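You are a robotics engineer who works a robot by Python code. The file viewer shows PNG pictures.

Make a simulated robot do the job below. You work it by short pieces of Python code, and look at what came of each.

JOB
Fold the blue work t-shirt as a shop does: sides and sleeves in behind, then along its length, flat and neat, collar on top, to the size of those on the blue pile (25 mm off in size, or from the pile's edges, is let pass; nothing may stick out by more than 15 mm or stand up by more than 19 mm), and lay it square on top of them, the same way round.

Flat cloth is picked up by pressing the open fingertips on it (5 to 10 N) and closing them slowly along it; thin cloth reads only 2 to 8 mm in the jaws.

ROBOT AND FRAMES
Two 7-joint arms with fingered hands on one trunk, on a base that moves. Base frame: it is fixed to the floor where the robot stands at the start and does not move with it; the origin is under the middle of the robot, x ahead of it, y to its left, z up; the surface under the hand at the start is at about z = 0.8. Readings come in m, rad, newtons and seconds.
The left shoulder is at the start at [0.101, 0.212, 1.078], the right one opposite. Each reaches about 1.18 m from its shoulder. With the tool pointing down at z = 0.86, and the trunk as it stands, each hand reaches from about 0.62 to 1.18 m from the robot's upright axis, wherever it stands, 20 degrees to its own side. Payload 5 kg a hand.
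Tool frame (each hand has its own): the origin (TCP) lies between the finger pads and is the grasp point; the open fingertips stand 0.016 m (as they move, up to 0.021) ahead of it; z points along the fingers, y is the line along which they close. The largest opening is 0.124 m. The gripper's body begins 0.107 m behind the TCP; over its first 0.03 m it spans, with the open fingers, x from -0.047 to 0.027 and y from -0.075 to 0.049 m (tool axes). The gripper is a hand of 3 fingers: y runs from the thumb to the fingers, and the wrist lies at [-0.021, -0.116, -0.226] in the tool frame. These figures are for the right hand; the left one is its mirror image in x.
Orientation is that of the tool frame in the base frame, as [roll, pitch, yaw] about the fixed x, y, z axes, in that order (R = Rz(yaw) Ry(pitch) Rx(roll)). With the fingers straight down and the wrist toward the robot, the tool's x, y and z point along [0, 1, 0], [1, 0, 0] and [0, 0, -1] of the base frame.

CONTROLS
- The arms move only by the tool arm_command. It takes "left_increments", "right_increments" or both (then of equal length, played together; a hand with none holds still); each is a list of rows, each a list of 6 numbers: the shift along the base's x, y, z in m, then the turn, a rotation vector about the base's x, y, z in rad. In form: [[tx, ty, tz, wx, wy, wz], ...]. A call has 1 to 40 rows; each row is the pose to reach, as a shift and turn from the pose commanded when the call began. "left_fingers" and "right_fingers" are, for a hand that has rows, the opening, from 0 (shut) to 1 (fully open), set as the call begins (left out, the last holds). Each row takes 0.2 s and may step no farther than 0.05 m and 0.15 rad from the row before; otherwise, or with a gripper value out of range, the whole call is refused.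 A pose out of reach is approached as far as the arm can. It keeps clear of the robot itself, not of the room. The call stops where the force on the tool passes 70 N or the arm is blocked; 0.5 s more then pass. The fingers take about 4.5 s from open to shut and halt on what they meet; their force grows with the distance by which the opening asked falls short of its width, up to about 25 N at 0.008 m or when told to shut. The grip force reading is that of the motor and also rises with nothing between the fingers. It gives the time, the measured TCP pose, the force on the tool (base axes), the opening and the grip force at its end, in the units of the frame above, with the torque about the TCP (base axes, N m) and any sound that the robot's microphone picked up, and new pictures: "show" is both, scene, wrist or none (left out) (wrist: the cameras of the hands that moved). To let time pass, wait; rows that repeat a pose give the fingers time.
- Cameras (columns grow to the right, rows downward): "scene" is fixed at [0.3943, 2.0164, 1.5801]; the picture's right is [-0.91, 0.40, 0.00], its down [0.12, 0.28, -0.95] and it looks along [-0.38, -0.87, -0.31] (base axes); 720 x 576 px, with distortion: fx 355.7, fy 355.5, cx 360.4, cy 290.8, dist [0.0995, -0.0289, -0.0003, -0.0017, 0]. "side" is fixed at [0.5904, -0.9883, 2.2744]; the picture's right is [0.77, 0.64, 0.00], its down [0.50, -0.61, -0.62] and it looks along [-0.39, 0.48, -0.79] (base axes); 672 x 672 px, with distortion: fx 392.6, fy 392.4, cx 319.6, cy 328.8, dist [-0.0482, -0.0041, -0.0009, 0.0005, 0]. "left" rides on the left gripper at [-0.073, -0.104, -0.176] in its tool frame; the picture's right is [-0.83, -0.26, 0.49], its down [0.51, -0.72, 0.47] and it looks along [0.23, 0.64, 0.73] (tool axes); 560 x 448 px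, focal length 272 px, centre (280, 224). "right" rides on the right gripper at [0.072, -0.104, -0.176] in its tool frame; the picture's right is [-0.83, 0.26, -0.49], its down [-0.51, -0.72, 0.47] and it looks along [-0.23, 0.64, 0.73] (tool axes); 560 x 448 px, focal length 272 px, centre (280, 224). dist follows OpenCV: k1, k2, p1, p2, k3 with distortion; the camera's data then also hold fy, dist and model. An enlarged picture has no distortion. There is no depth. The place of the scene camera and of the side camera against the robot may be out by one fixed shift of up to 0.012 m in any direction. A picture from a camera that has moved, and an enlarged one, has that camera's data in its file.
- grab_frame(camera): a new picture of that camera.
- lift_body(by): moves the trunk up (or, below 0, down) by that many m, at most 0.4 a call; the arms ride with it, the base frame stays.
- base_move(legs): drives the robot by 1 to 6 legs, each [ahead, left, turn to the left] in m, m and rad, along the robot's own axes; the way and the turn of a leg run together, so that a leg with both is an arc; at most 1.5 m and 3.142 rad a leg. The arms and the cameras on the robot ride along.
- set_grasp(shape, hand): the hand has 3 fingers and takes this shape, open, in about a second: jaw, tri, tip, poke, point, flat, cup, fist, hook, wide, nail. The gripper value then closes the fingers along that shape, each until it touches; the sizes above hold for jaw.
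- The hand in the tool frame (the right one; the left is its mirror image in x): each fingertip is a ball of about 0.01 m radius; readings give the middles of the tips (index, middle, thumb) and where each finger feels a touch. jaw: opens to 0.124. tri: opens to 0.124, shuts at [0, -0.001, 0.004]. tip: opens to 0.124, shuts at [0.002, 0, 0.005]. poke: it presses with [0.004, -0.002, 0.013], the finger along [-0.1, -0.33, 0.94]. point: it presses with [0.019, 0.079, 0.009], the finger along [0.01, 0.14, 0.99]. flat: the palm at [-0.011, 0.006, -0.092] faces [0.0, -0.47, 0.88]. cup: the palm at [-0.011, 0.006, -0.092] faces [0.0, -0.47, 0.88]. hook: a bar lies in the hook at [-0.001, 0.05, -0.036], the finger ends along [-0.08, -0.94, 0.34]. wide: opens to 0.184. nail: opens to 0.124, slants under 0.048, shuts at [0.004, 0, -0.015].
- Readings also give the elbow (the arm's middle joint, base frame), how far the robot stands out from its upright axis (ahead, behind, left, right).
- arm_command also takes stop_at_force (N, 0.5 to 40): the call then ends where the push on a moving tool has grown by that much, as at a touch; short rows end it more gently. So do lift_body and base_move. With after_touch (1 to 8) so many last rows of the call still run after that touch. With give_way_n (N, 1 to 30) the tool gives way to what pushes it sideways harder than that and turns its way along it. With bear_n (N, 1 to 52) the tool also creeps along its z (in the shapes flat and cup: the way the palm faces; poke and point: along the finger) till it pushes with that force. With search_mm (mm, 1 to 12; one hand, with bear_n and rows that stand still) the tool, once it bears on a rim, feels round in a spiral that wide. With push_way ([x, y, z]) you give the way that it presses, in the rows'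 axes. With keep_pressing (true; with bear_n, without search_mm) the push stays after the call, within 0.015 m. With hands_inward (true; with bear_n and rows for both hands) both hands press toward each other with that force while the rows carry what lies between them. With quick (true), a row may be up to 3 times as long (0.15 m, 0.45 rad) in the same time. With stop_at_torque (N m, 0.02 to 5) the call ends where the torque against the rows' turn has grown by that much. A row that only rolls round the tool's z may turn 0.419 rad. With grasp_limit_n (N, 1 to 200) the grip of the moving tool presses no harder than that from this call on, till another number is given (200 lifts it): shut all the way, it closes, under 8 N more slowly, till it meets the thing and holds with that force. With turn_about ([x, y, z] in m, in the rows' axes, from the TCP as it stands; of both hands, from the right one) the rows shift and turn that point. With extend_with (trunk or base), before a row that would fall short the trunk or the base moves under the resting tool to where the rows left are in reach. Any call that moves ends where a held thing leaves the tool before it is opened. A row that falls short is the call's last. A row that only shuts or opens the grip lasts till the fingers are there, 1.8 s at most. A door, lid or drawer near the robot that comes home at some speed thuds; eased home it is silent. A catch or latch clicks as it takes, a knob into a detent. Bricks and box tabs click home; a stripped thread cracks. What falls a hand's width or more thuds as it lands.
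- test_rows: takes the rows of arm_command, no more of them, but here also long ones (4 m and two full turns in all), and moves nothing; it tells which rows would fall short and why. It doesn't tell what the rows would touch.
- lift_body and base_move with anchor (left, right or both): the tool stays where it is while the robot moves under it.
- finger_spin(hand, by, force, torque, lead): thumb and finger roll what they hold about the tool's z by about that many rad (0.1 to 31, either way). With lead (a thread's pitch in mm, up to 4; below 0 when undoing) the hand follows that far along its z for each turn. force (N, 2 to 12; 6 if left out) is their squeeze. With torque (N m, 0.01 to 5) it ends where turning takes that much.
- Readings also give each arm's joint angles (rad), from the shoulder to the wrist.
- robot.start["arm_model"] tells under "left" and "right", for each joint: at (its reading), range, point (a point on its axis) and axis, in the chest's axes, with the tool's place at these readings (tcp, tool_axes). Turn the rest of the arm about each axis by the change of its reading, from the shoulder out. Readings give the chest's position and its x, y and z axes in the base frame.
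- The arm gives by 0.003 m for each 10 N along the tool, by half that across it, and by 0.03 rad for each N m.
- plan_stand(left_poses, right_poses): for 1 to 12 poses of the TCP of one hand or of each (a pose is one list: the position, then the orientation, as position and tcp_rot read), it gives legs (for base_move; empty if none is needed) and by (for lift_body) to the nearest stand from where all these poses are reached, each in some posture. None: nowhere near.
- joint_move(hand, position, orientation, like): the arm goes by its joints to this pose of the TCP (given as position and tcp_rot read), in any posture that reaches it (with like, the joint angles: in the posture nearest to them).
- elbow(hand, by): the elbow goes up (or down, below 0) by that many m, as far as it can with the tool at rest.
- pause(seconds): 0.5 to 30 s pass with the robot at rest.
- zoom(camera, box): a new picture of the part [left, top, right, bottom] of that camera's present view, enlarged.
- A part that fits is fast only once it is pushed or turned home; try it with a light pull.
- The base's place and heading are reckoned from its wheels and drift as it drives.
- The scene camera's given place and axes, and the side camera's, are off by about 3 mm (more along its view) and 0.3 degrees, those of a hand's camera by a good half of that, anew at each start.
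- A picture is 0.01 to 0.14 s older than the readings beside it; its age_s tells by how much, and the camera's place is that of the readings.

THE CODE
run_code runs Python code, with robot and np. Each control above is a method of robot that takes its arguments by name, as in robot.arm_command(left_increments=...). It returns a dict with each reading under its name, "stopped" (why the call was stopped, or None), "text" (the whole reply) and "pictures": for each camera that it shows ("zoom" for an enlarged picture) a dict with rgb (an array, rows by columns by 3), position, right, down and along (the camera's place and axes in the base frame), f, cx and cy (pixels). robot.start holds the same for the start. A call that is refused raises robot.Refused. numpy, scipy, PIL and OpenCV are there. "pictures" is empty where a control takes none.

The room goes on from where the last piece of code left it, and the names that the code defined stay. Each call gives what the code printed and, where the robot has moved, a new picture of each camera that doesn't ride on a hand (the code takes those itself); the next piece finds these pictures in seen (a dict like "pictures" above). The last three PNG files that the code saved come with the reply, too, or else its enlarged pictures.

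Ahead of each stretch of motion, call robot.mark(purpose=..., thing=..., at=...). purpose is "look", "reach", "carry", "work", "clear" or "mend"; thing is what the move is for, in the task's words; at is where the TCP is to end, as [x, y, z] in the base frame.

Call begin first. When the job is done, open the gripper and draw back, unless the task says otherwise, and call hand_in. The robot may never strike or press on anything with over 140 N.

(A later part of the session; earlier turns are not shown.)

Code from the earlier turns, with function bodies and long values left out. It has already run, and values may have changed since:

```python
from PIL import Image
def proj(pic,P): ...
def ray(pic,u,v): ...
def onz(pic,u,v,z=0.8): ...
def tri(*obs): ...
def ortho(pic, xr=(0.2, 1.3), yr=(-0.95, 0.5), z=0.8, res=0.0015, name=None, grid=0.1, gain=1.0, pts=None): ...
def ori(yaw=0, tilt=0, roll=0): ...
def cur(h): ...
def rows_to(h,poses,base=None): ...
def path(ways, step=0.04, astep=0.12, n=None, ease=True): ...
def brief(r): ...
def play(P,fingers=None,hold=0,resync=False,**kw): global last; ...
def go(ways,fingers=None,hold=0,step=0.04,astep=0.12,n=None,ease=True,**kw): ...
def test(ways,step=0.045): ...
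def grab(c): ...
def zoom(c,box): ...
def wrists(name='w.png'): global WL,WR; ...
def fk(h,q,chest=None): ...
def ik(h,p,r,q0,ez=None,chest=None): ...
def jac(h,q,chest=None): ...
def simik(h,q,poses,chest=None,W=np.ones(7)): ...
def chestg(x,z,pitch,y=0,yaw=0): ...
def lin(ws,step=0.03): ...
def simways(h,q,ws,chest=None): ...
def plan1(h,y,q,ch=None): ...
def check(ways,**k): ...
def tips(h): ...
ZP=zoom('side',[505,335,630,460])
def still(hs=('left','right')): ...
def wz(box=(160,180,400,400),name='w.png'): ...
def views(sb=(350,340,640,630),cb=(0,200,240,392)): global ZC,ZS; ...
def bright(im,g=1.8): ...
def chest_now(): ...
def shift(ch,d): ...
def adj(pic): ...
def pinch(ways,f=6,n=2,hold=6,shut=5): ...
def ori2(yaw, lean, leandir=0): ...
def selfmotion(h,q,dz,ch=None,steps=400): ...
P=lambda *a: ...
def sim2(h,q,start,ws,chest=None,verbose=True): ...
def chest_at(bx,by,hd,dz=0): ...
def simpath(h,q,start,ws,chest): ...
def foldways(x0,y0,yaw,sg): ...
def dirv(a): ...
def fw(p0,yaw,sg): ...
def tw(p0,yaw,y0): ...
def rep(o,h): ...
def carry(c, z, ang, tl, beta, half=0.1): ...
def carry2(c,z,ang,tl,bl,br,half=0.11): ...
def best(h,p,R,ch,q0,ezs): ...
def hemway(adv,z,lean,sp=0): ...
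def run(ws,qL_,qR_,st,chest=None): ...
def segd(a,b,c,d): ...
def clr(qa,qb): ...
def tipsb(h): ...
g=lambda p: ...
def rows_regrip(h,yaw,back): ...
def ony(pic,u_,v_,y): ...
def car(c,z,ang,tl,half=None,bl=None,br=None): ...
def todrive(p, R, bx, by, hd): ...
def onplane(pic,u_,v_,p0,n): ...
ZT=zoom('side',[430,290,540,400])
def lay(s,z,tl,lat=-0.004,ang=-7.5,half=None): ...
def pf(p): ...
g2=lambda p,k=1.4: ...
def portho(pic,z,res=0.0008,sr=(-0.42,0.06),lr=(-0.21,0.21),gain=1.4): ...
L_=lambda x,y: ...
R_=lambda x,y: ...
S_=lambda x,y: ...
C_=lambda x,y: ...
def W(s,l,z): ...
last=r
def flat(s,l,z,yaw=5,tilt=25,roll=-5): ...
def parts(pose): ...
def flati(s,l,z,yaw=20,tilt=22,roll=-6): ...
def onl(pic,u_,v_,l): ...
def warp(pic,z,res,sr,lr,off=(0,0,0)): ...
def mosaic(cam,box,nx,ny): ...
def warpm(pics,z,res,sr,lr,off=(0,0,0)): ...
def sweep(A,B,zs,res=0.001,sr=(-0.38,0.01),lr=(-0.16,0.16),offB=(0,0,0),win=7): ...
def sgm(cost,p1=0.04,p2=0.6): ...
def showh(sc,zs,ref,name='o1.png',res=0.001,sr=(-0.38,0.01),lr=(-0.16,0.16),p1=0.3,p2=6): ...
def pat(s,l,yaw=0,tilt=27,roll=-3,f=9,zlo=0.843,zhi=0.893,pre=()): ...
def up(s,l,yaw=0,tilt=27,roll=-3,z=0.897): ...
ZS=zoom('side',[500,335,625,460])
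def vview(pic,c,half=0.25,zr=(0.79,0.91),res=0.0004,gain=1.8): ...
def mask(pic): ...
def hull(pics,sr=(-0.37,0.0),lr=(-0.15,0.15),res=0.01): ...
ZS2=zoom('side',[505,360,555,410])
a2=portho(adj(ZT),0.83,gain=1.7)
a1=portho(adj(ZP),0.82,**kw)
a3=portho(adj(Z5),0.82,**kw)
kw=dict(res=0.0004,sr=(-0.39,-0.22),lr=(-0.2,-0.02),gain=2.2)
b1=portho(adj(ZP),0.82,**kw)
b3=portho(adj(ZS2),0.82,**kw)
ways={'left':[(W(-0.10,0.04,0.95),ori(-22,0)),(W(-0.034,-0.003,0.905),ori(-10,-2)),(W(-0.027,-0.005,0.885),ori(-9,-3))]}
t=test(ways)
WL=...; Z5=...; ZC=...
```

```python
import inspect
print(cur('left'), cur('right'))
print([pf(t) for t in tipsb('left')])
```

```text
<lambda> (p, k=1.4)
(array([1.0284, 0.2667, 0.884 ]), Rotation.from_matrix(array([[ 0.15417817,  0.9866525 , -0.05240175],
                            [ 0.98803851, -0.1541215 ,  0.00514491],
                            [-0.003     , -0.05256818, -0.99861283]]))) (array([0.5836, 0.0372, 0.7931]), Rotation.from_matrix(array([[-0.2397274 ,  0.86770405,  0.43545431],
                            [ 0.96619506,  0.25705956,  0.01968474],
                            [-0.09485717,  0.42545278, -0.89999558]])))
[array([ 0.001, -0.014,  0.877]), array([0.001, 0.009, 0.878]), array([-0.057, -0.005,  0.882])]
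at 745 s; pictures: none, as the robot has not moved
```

```python
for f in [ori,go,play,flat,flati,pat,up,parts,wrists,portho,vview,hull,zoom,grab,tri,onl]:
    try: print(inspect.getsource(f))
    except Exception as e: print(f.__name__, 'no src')
from PIL import Image
zs=zoom('side',[500,335,625,460]); zc=zoom('scene',[25,310,155,400])
Image.fromarray(g2(zs)).save('a.png') if isinstance(g2(zs),np.ndarray) else None
print(type(g2(zs)))
Image.fromarray(g2(zc)).save('b.png')
wrists()
```

```text
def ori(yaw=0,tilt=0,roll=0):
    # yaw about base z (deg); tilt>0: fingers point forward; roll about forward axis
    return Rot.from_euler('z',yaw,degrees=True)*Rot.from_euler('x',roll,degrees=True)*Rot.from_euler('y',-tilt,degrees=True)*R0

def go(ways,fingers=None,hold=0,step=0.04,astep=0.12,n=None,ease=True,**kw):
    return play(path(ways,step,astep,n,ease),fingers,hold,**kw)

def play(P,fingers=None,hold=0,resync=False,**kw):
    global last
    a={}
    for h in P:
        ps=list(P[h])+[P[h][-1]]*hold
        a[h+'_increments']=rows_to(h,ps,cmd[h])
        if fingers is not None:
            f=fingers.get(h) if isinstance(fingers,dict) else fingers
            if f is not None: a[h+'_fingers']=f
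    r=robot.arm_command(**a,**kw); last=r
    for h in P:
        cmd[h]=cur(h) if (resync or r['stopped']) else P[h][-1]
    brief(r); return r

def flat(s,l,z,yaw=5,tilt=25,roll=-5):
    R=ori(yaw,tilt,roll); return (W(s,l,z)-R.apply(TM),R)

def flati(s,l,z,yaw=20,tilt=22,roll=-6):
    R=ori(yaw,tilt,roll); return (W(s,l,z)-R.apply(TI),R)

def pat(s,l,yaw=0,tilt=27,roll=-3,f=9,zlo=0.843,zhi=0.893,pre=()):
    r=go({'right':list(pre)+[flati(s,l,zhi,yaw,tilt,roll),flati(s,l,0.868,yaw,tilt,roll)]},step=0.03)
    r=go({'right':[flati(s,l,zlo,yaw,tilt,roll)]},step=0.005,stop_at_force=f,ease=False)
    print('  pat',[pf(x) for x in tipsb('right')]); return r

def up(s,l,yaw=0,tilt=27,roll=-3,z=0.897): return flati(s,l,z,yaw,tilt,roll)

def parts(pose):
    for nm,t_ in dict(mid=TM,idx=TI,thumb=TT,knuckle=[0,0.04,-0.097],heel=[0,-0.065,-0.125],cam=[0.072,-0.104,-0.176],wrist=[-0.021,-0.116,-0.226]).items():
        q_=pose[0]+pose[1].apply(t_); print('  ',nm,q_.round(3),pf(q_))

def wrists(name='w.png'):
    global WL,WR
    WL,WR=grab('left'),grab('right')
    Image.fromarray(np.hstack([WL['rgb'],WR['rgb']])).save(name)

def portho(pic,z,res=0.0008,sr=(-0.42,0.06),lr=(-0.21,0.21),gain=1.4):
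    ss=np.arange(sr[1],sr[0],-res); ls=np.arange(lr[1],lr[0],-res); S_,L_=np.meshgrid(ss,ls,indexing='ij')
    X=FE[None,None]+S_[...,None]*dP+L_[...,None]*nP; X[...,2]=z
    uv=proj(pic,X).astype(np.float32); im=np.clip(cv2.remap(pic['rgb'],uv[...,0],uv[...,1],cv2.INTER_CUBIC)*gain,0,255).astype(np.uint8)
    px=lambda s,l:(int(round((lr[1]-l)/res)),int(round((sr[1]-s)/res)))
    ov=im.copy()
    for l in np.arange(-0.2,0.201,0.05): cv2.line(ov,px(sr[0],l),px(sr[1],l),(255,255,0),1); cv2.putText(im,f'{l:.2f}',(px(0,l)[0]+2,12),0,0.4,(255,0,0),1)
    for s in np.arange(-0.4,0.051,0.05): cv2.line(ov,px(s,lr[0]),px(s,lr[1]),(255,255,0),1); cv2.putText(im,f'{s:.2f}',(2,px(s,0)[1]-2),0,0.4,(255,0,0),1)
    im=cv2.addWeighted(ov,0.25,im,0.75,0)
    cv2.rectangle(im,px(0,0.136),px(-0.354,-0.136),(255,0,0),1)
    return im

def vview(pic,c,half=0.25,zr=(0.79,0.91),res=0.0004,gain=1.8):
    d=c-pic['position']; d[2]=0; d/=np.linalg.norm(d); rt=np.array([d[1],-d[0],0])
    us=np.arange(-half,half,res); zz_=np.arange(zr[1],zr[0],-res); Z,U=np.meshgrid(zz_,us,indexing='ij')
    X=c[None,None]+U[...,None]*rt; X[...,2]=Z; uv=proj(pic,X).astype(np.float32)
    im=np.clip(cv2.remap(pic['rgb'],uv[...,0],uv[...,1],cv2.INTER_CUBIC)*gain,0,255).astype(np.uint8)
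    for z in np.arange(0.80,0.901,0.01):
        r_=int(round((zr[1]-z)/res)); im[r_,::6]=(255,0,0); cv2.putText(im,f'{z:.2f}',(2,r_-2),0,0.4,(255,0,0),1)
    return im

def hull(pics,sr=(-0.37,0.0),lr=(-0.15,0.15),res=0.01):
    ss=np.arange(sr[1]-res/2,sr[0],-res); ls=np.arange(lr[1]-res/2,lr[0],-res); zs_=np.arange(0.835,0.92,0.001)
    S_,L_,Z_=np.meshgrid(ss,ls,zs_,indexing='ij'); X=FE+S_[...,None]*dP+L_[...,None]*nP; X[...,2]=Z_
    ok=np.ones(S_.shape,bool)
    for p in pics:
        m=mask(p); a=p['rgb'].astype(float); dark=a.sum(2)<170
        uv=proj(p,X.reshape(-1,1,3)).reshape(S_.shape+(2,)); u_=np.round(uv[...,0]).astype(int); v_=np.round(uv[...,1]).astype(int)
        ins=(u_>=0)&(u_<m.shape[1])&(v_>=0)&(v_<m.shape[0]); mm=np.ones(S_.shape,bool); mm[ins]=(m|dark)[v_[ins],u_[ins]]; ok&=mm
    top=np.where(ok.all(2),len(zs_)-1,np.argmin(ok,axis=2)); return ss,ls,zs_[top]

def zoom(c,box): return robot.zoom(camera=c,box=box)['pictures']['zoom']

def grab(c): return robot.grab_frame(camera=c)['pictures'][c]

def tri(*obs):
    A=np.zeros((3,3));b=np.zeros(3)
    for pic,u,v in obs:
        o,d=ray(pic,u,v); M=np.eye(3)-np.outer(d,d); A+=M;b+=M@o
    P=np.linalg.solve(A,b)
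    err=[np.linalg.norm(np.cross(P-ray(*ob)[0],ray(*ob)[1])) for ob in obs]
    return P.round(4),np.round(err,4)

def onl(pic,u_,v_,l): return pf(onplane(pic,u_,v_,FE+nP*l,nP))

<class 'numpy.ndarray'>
at 745 s; pictures: a.png, b.png, w.png
```

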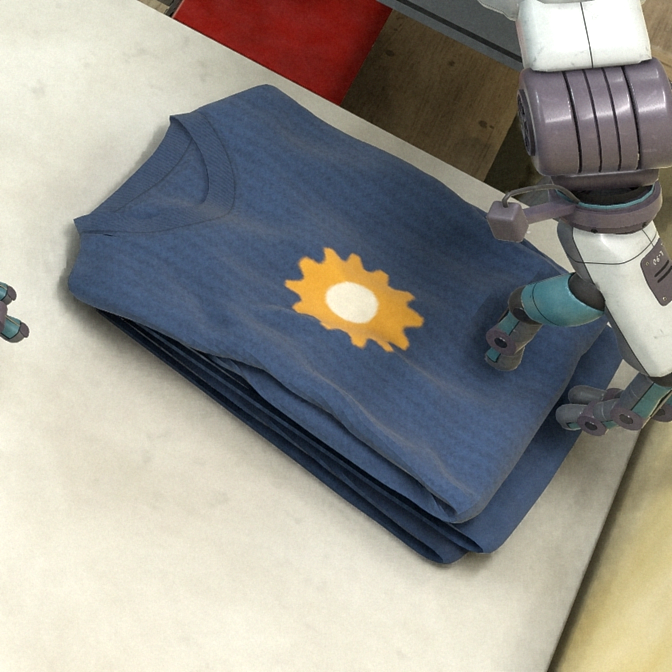

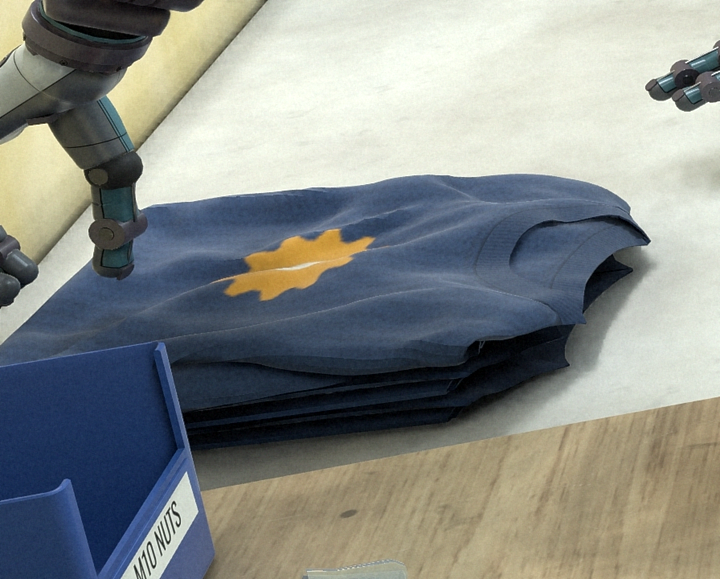

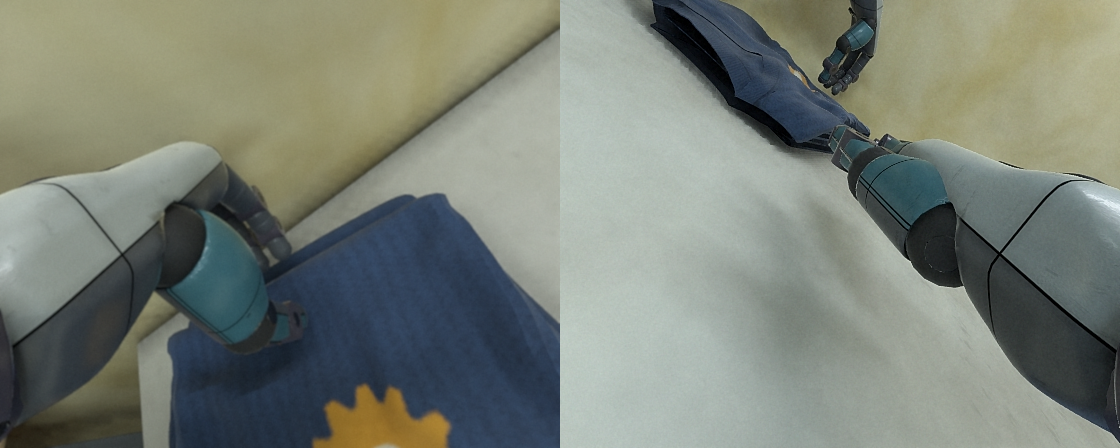

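```python
im=np.hstack([portho(adj(zs),0.85,sr=(-0.42,0.08)),portho(WL,0.85,sr=(-0.42,0.08))])
Image.fromarray(im).save('a.png')
zl=zoom('left',[140,170,480,400]); Image.fromarray(g2(zl,1.8)).save('b.png')
zr=zoom('right',[80,0,340,180]); Image.fromarray(g2(zr,1.8)).save('c.png')
```

```text
at 745 s; pictures: a.png, b.png, c.png
```

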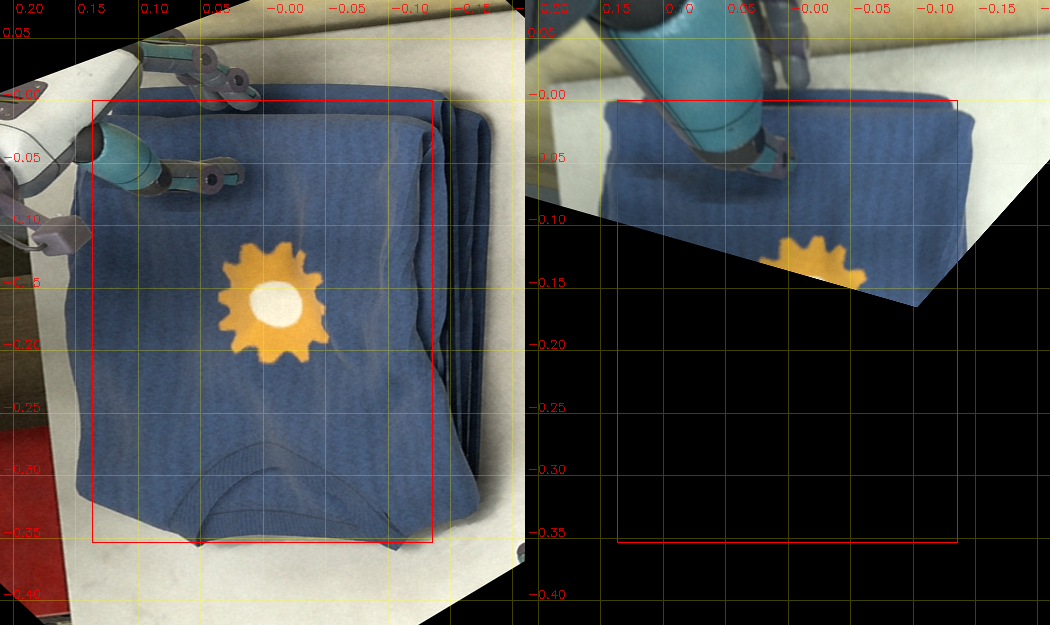

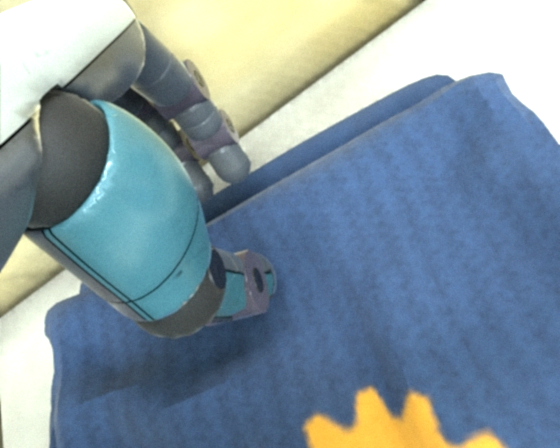

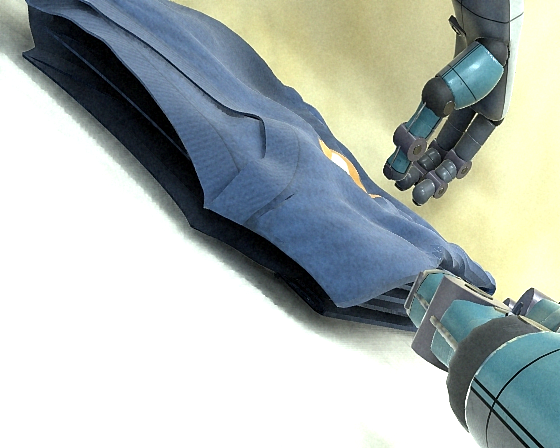

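```python
robot.mark(purpose='reach',thing='blue work t-shirt',at=list(map(float,W(-0.024,-0.005,0.854))))
r=go({'left':[(W(-0.024,-0.005,0.870),ori(-9,-4)),(W(-0.024,-0.005,0.854),ori(-9,-4))]},step=0.006,ease=False,stop_at_force=3)
print([pf(t) for t in tipsb('left')], pf(cur('left')[0]))
zs=zoom('side',[560,370,640,450]); Image.fromarray(g2(zs,1.6)).save('a.png')
zl=zoom('left',[140,170,480,400]); Image.fromarray(g2(zl,1.8)).save('b.png')
zr=zoom('right',[200,30,340,150]); Image.fromarray(g2(zr,1.8)).save('c.png')
```

```text
t 746.5 stopped None
left [1.0314, 0.267, 0.8546] [-3.073, 0.0, 1.414] F [0.3, 0.6, 1.9] gap 0.0371 grip 0.0
right [0.5835, 0.0373, 0.7932] [2.698, 0.095, 1.816] F [-0.5, 0.1, 1.0] gap 0.0 grip 0.0
[array([ 0.004, -0.014,  0.848]), array([0.004, 0.01 , 0.848]), array([-0.054, -0.005,  0.853])] [-0.024 -0.005  0.855]
at 747 s; pictures: scene, side, a.png, b.png, c.png
```

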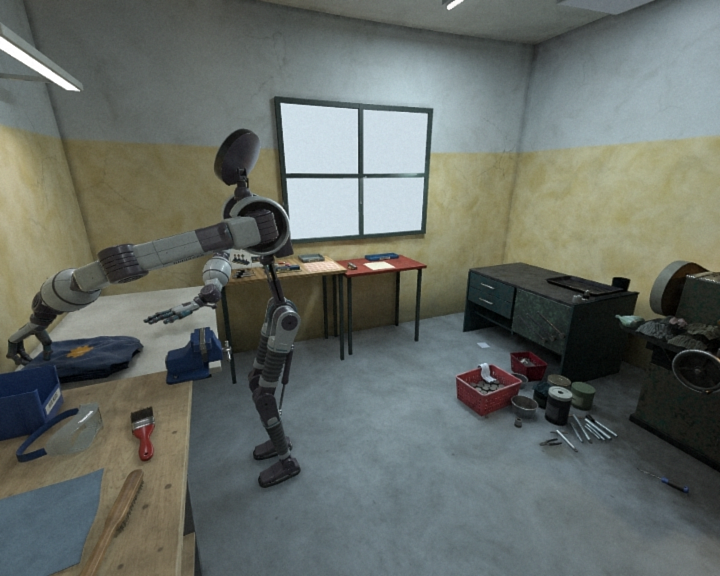

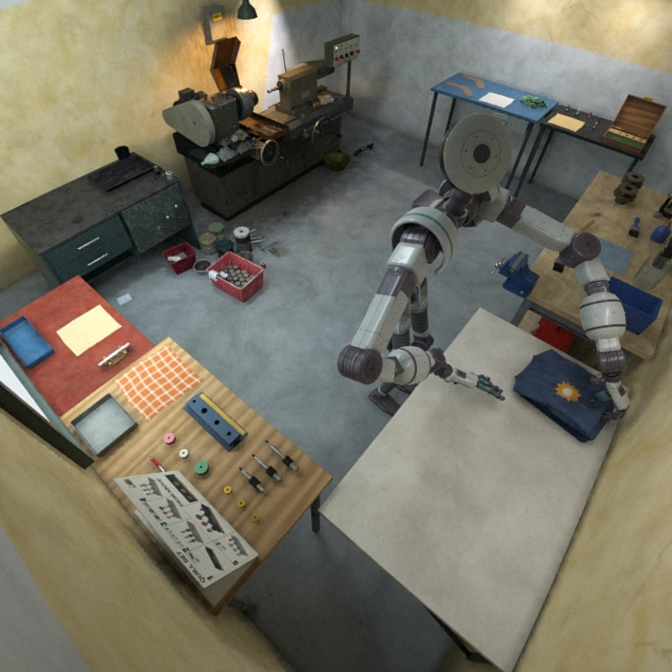

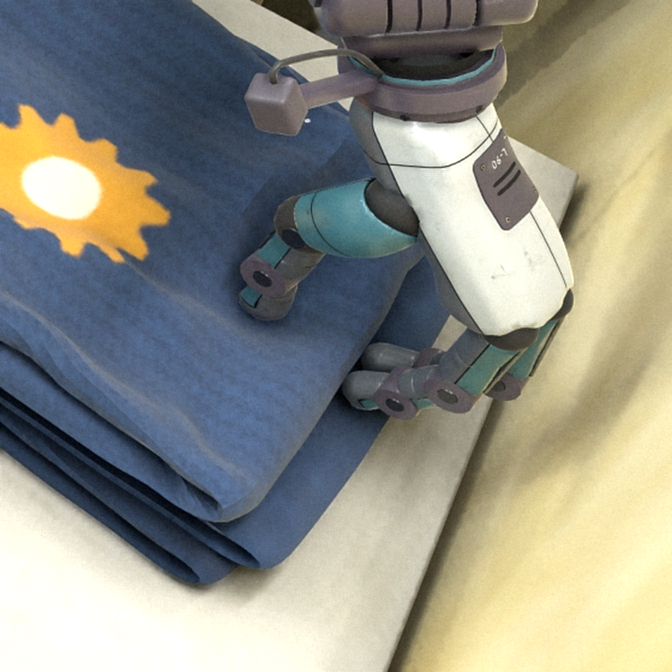

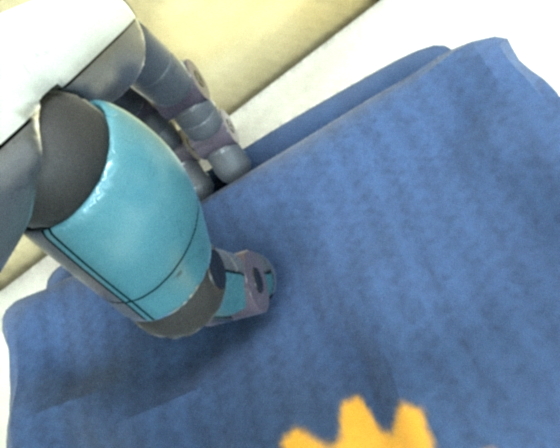

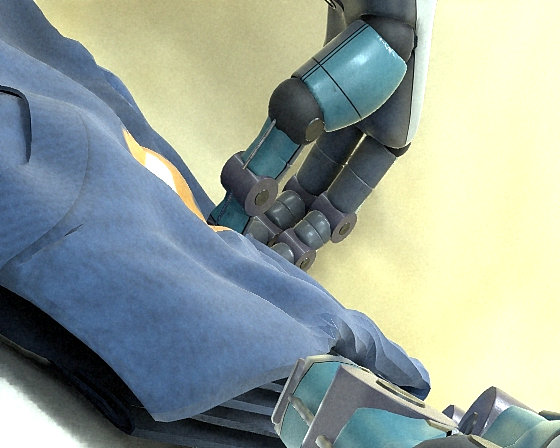

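```python
robot.mark(purpose='work',thing='blue work t-shirt',at=list(map(float,W(-0.034,-0.005,0.862))))
r=go({'left':[(W(-0.034,-0.005,0.8535),ori(-9,-6))]},fingers=0,n=7,hold=3,ease=False)
print([pf(t) for t in tipsb('left')], pf(cur('left')[0]))
print(last['text'][-900:])
zs=zoom('side',[540,360,640,460]); Image.fromarray(g2(zs,1.6)).save('a.png')
zl=zoom('left',[140,170,480,400]); Image.fromarray(g2(zl,1.8)).save('b.png')
```

```text
t 749.0 stopped None
left [1.0216, 0.2684, 0.8544] [-3.035, -0.002, 1.413] F [-0.1, 1.2, 4.0] gap 0.0 grip 14.8
right [0.5832, 0.0375, 0.7933] [2.698, 0.095, 1.816] F [-0.6, 0.0, 1.0] gap 0.0 grip 0.1
[array([-0.028, -0.014,  0.848]), array([-0.03 ,  0.011,  0.848]), array([-0.049, -0.005,  0.852])] [-0.034 -0.005  0.854]
nt angles: [1.571, 0.225, -1.944, 1.058, 1.131, -0.766, 0.988]
left_elbow: [0.6439, 0.5812, 1.276]
right_position: [0.5832, 0.0375, 0.7933]
right_tcp_rot: [2.698, 0.095, 1.816]
right_contact_force: [-0.6, 0.0, 1.0]
right_mean force: [-0.48, 0.05, 0.94]
right_torque: [-0.02, 0.12, -0.03]
right_finger_gap: 0.0
right_grip_force: 0.1
right_shape: flat
right_fingertips: [[0.0162, 0.1193, -0.0302], [-0.0148, 0.1307, -0.0244], [0.0504, 0.0692, -0.0579]]
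right_joint angles: [0.531, 1.243, -1.456, 2.204, -0.792, -0.902, 1.773]
right_elbow: [0.2509, -0.3591, 1.1952]
left joints allow a turn about the tool's z of: [1.222, -1.222]
trunk travel left (down, up): [-0.552, 0.012]
robot x, y, heading: [0.167, 0.2971, -0.0]
stands out: [0.92, 0.26, 0.38, 0.74]
chest position: [0.1592, 0.2942, 1.3721]
chest axes: [[0.9859, 0.0013, -0.1672], [-0.0013, 1.0, -0.0001], [0.1672, 0.0003, 0.9859]]
stops so far: 1
at 749 s; pictures: scene, side, a.png, b.png
```

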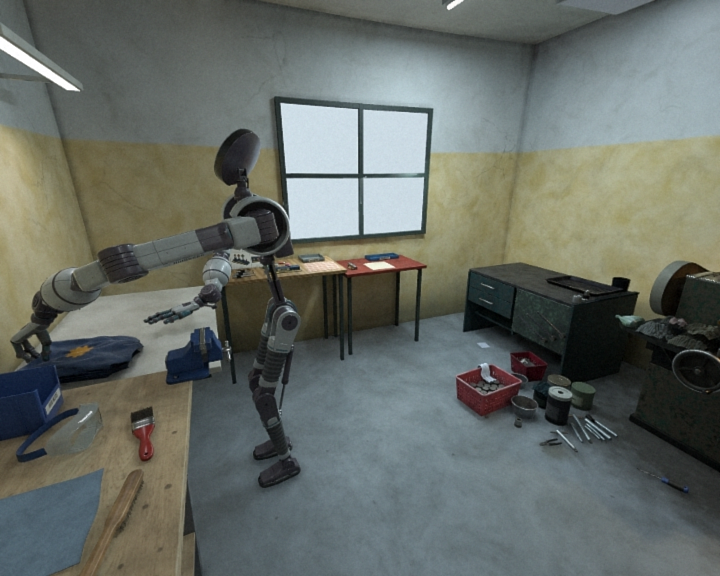

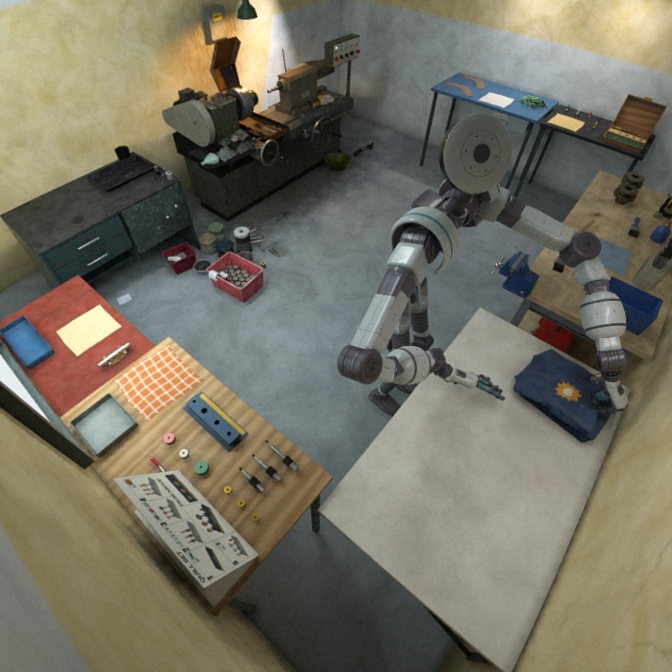

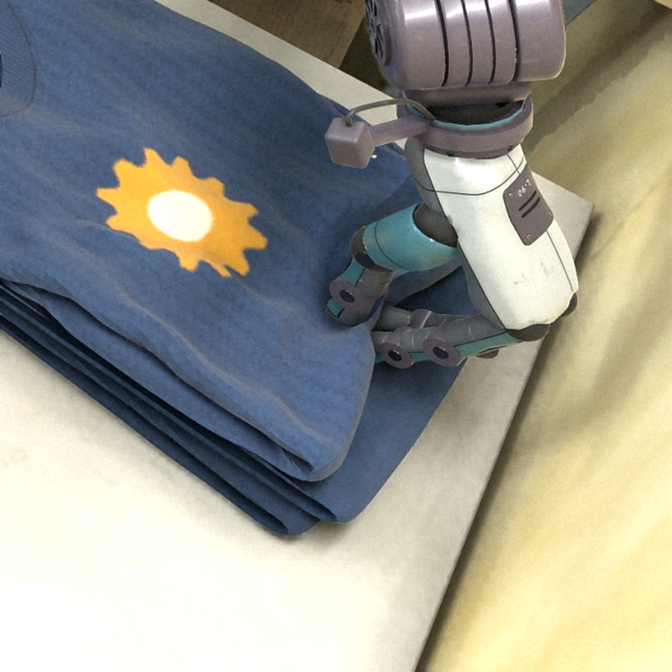

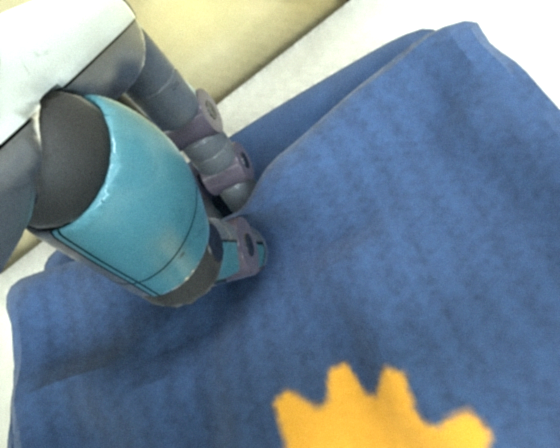

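```python
print([l for l in last['text'].split('\n') if l.startswith('left_fing') or 'touch' in l])
zs0=zoom('side',[500,335,625,460])
robot.mark(purpose='carry',thing='blue work t-shirt',at=list(map(float,W(-0.009,-0.005,0.862))))
r=go({'left':[(W(-0.031,-0.005,0.863),ori(-9,-6)),(W(-0.010,-0.005,0.864),ori(-9,-6))]},step=0.005)
print([pf(t) for t in tipsb('left')], pf(cur('left')[0]))
print([l for l in last['text'].split('\n') if l.startswith('left_fing') or 'touch' in l])
zs=zoom('side',[500,335,625,460]); Image.fromarray(g2(zs,1.6)).save('a.png')
im=np.hstack([portho(adj(zs0),0.85,sr=(-0.42,0.08)),portho(adj(zs),0.85,sr=(-0.42,0.08))]); Image.fromarray(im).save('b.png')
zl=zoom('left',[140,170,480,400]); Image.fromarray(g2(zl,1.8)).save('c.png')
```

```text
['left_finger_gap: 0.0', 'left_fingertips: [[-0.0083, 0.0069, 0.006], [0.0165, 0.004, 0.0059], [-0.0002, -0.0148, 0.0037]]']
t 751.1 stopped None
left [1.0448, 0.2655, 0.8635] [-3.033, -0.001, 1.413] F [-1.3, 0.8, -0.2] gap 0.0 grip 14.7
right [0.5837, 0.0374, 0.7933] [2.698, 0.095, 1.816] F [-0.2, 0.0, 0.8] gap 0.0 grip 0.0
[array([-0.005, -0.014,  0.858]), array([-0.007,  0.011,  0.857]), array([-0.026, -0.005,  0.861])] [-0.011 -0.005  0.864]
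['left_finger_gap: 0.0', 'left_fingertips: [[-0.0087, 0.0065, 0.0044], [0.0165, 0.004, 0.0059], [-0.0002, -0.0148, 0.0037]]']
at 751 s; pictures: scene, side, a.png, b.png, c.png
```

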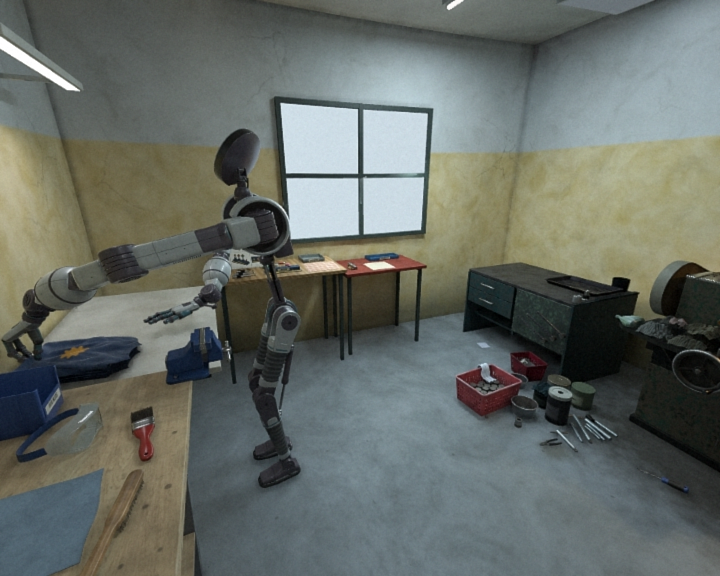

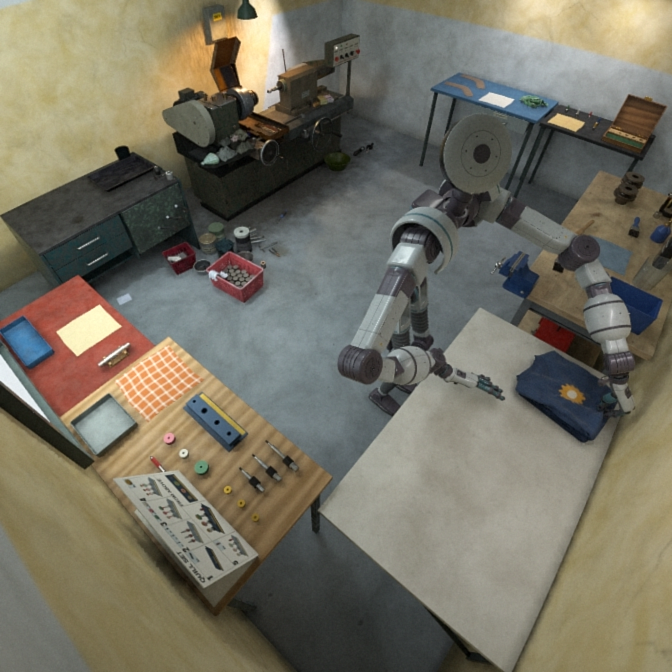

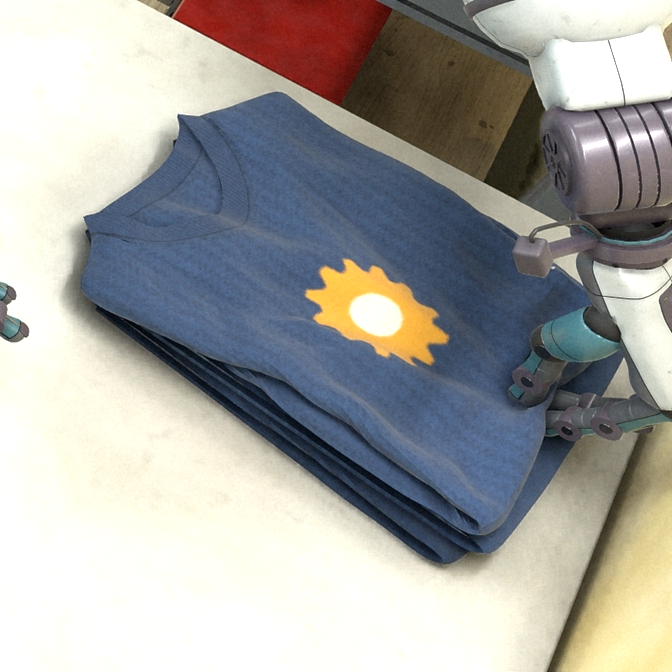

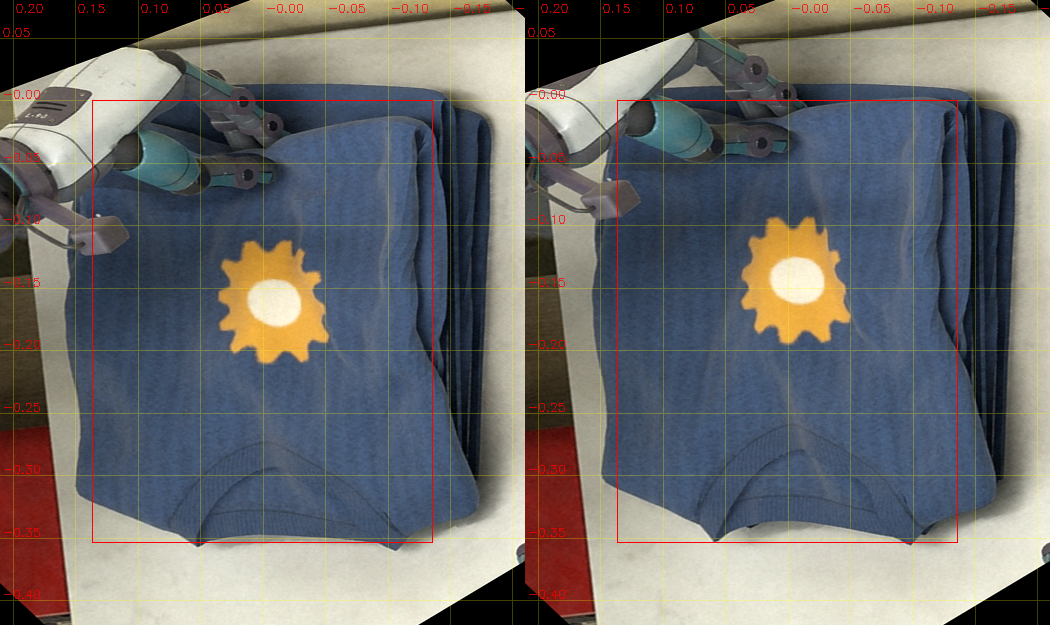

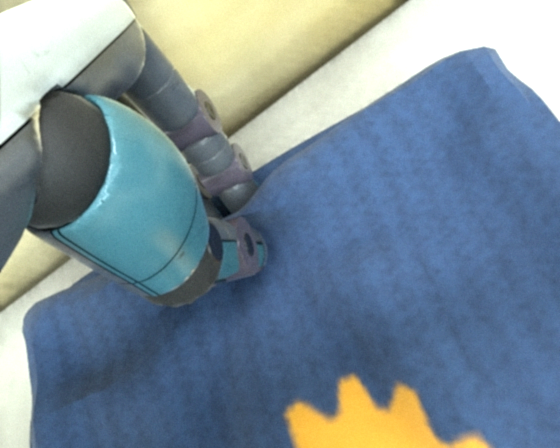

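```python
zc=zoom('scene',[25,310,155,400]); Image.fromarray(g2(zc,1.8)).save('a.png')
zr=zoom('right',[80,0,340,180]); Image.fromarray(g2(zr,1.8)).save('b.png')
zs2=zoom('side',[505,340,575,410]); Image.fromarray(g2(zs2,1.8)).save('c.png')
```

```text
at 751 s; pictures: a.png, b.png, c.png
```

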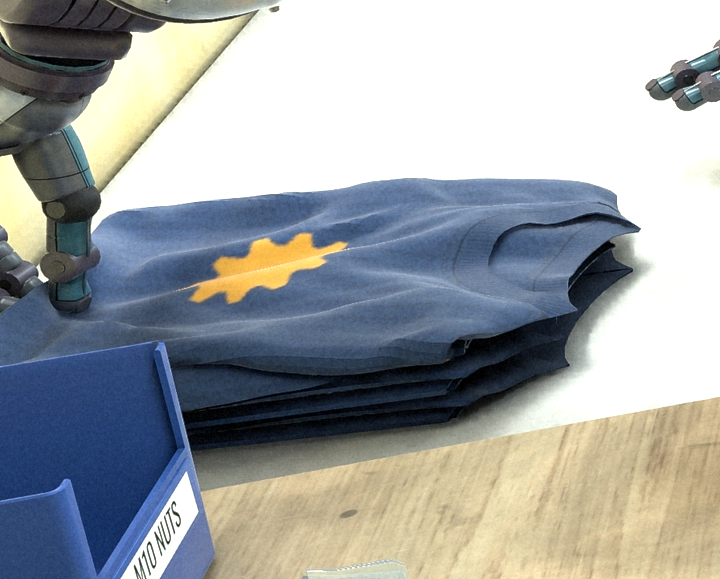

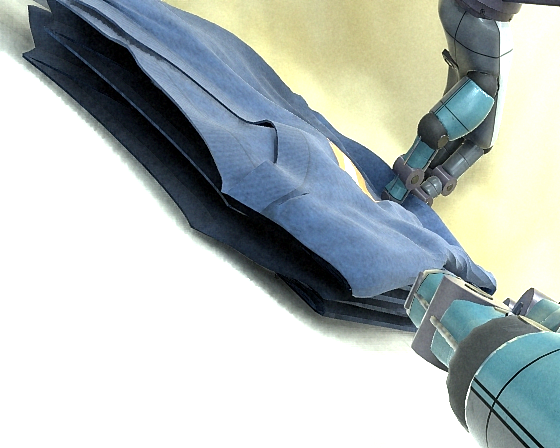

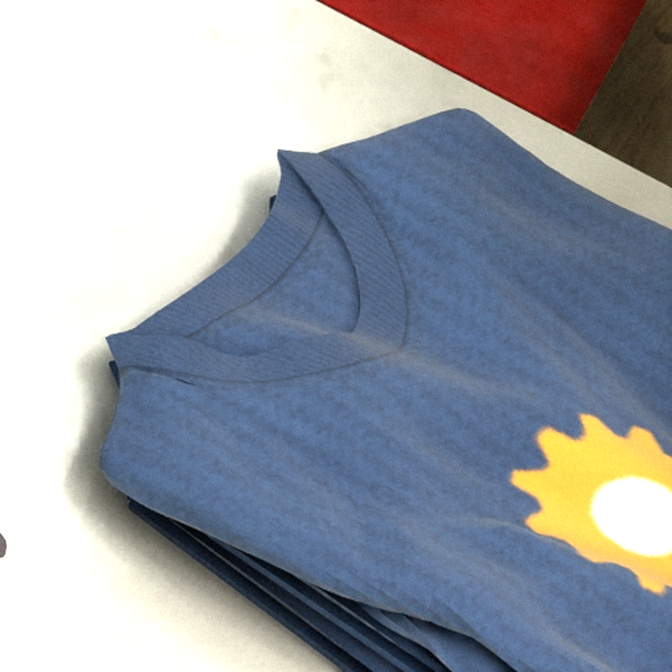

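```python
A=adj(zs2);C=adj(zc)
def T(n,*o):
    p,e=tri(*o); print(n,pf(p),e)
T('R collar tip',(A,106,338),(C,640,230),(zr,221,192))
T('L collar tip',(A,278,150),(C,578,311))
T('R shoulder',(A,103,470),(zr,354,296))
T('L shoulder',(A,462,108),(C,466,341))
T('pile bottom R tip',(A,109,362),(C,633,270),(zr,191,227))
T('pile bottom L tip',(A,271,198),(C,568,366),(zr,23,56))
T('pile bottom R shoulder',(A,128,505),(zr,318,314))
```

```text
R collar tip [-0.357 -0.079  0.827] [0.0006 0.0005 0.0004]
L collar tip [-0.354  0.071  0.836] [0.0006 0.0006]
R shoulder [-0.32  -0.149  0.828] [0.0025 0.0025]
L shoulder [-0.306  0.139  0.856] [0.0027 0.0027]
pile bottom R tip [-0.35  -0.068  0.8  ] [0.0007 0.0007 0.0005]
pile bottom L tip [-0.343  0.078  0.799] [0.0002 0.0012 0.0012]
pile bottom R shoulder [-0.303 -0.132  0.8  ] [0.0006 0.0006]
at 751 s; pictures: none, as the robot has not moved
```

```python
z1=zoom('side',[585,375,655,445]); Image.fromarray(g2(z1,1.3)).save('a.png')
z2=zoom('scene',[0,310,70,380]); Image.fromarray(g2(z2,1.5)).save('b.png')
z3=zoom('right',[230,0,350,120]); Image.fromarray(g2(z3,1.3)).save('c.png')
```

```text
at 751 s; pictures: a.png, b.png, c.png
```

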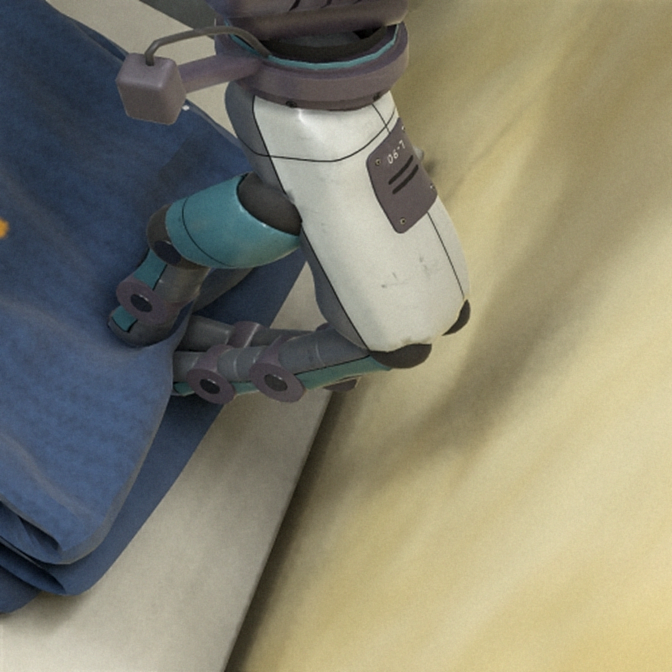

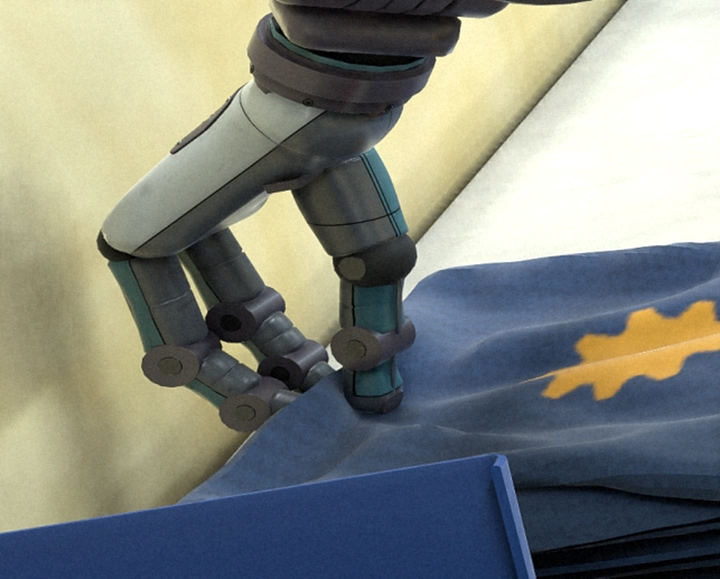

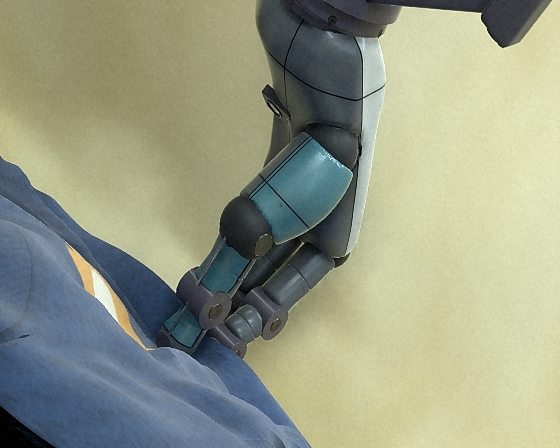

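```python
a1=adj(z1);c2=adj(z2)
print(tri((a1,468,318),(c2,98,243)))
print(tri((a1,466,262),(c2,108,212)))
print(onz(a1,330,420,0.8),onz(a1,235,655,0.8),onz(c2,620,5,0.8),onz(c2,440,215,0.8))
```

```text
(array([1.1047, 0.2809, 0.9568]), array([0.0008, 0.0008]))
(array([1.0919, 0.2927, 0.9749]), array([0.0019, 0.0019]))
[1.12675571 0.33144516 0.8       ] [1.12278113 0.18075887 0.8       ] [ 1.11132064 -0.50908683  0.8       ] [ 1.11544529 -0.12941085  0.8       ]
at 751 s; pictures: none, as the robot has not moved
```

```python
robot.mark(purpose='carry',thing='blue work t-shirt',at=list(map(float,W(0.004,-0.009,0.860))))
r=go({'left':[(W(0.004,-0.009,0.860),ori(-9,-3))]},step=0.004,stop_at_force=5)
print([pf(t) for t in tipsb('left')], pf(cur('left')[0]))
zs0=zs
zs=zoom('side',[500,335,625,460]); Image.fromarray(g2(zs,1.6)).save('a.png')
im=np.hstack([portho(adj(zs0),0.85,sr=(-0.42,0.08)),portho(adj(zs),0.85,sr=(-0.42,0.08))]); Image.fromarray(im).save('b.png')
zc=zoom('scene',[10,310,155,400]); Image.fromarray(g2(zc,1.7)).save('c.png')
```

```text
t 753.1 stopped None
left [1.0585, 0.2588, 0.8586] [-3.091, 0.004, 1.411] F [-1.5, 0.9, 0.2] gap 0.0 grip 15.0
right [0.5835, 0.0374, 0.7931] [2.7, 0.095, 1.816] F [-0.4, -0.5, 0.7] gap 0.0 grip 0.0
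[array([ 0.01 , -0.019,  0.854]), array([0.008, 0.007, 0.852]), array([-0.011, -0.01 ,  0.856])] [ 0.004 -0.01   0.859]
at 753 s; pictures: scene, side, a.png, b.png, c.png
```

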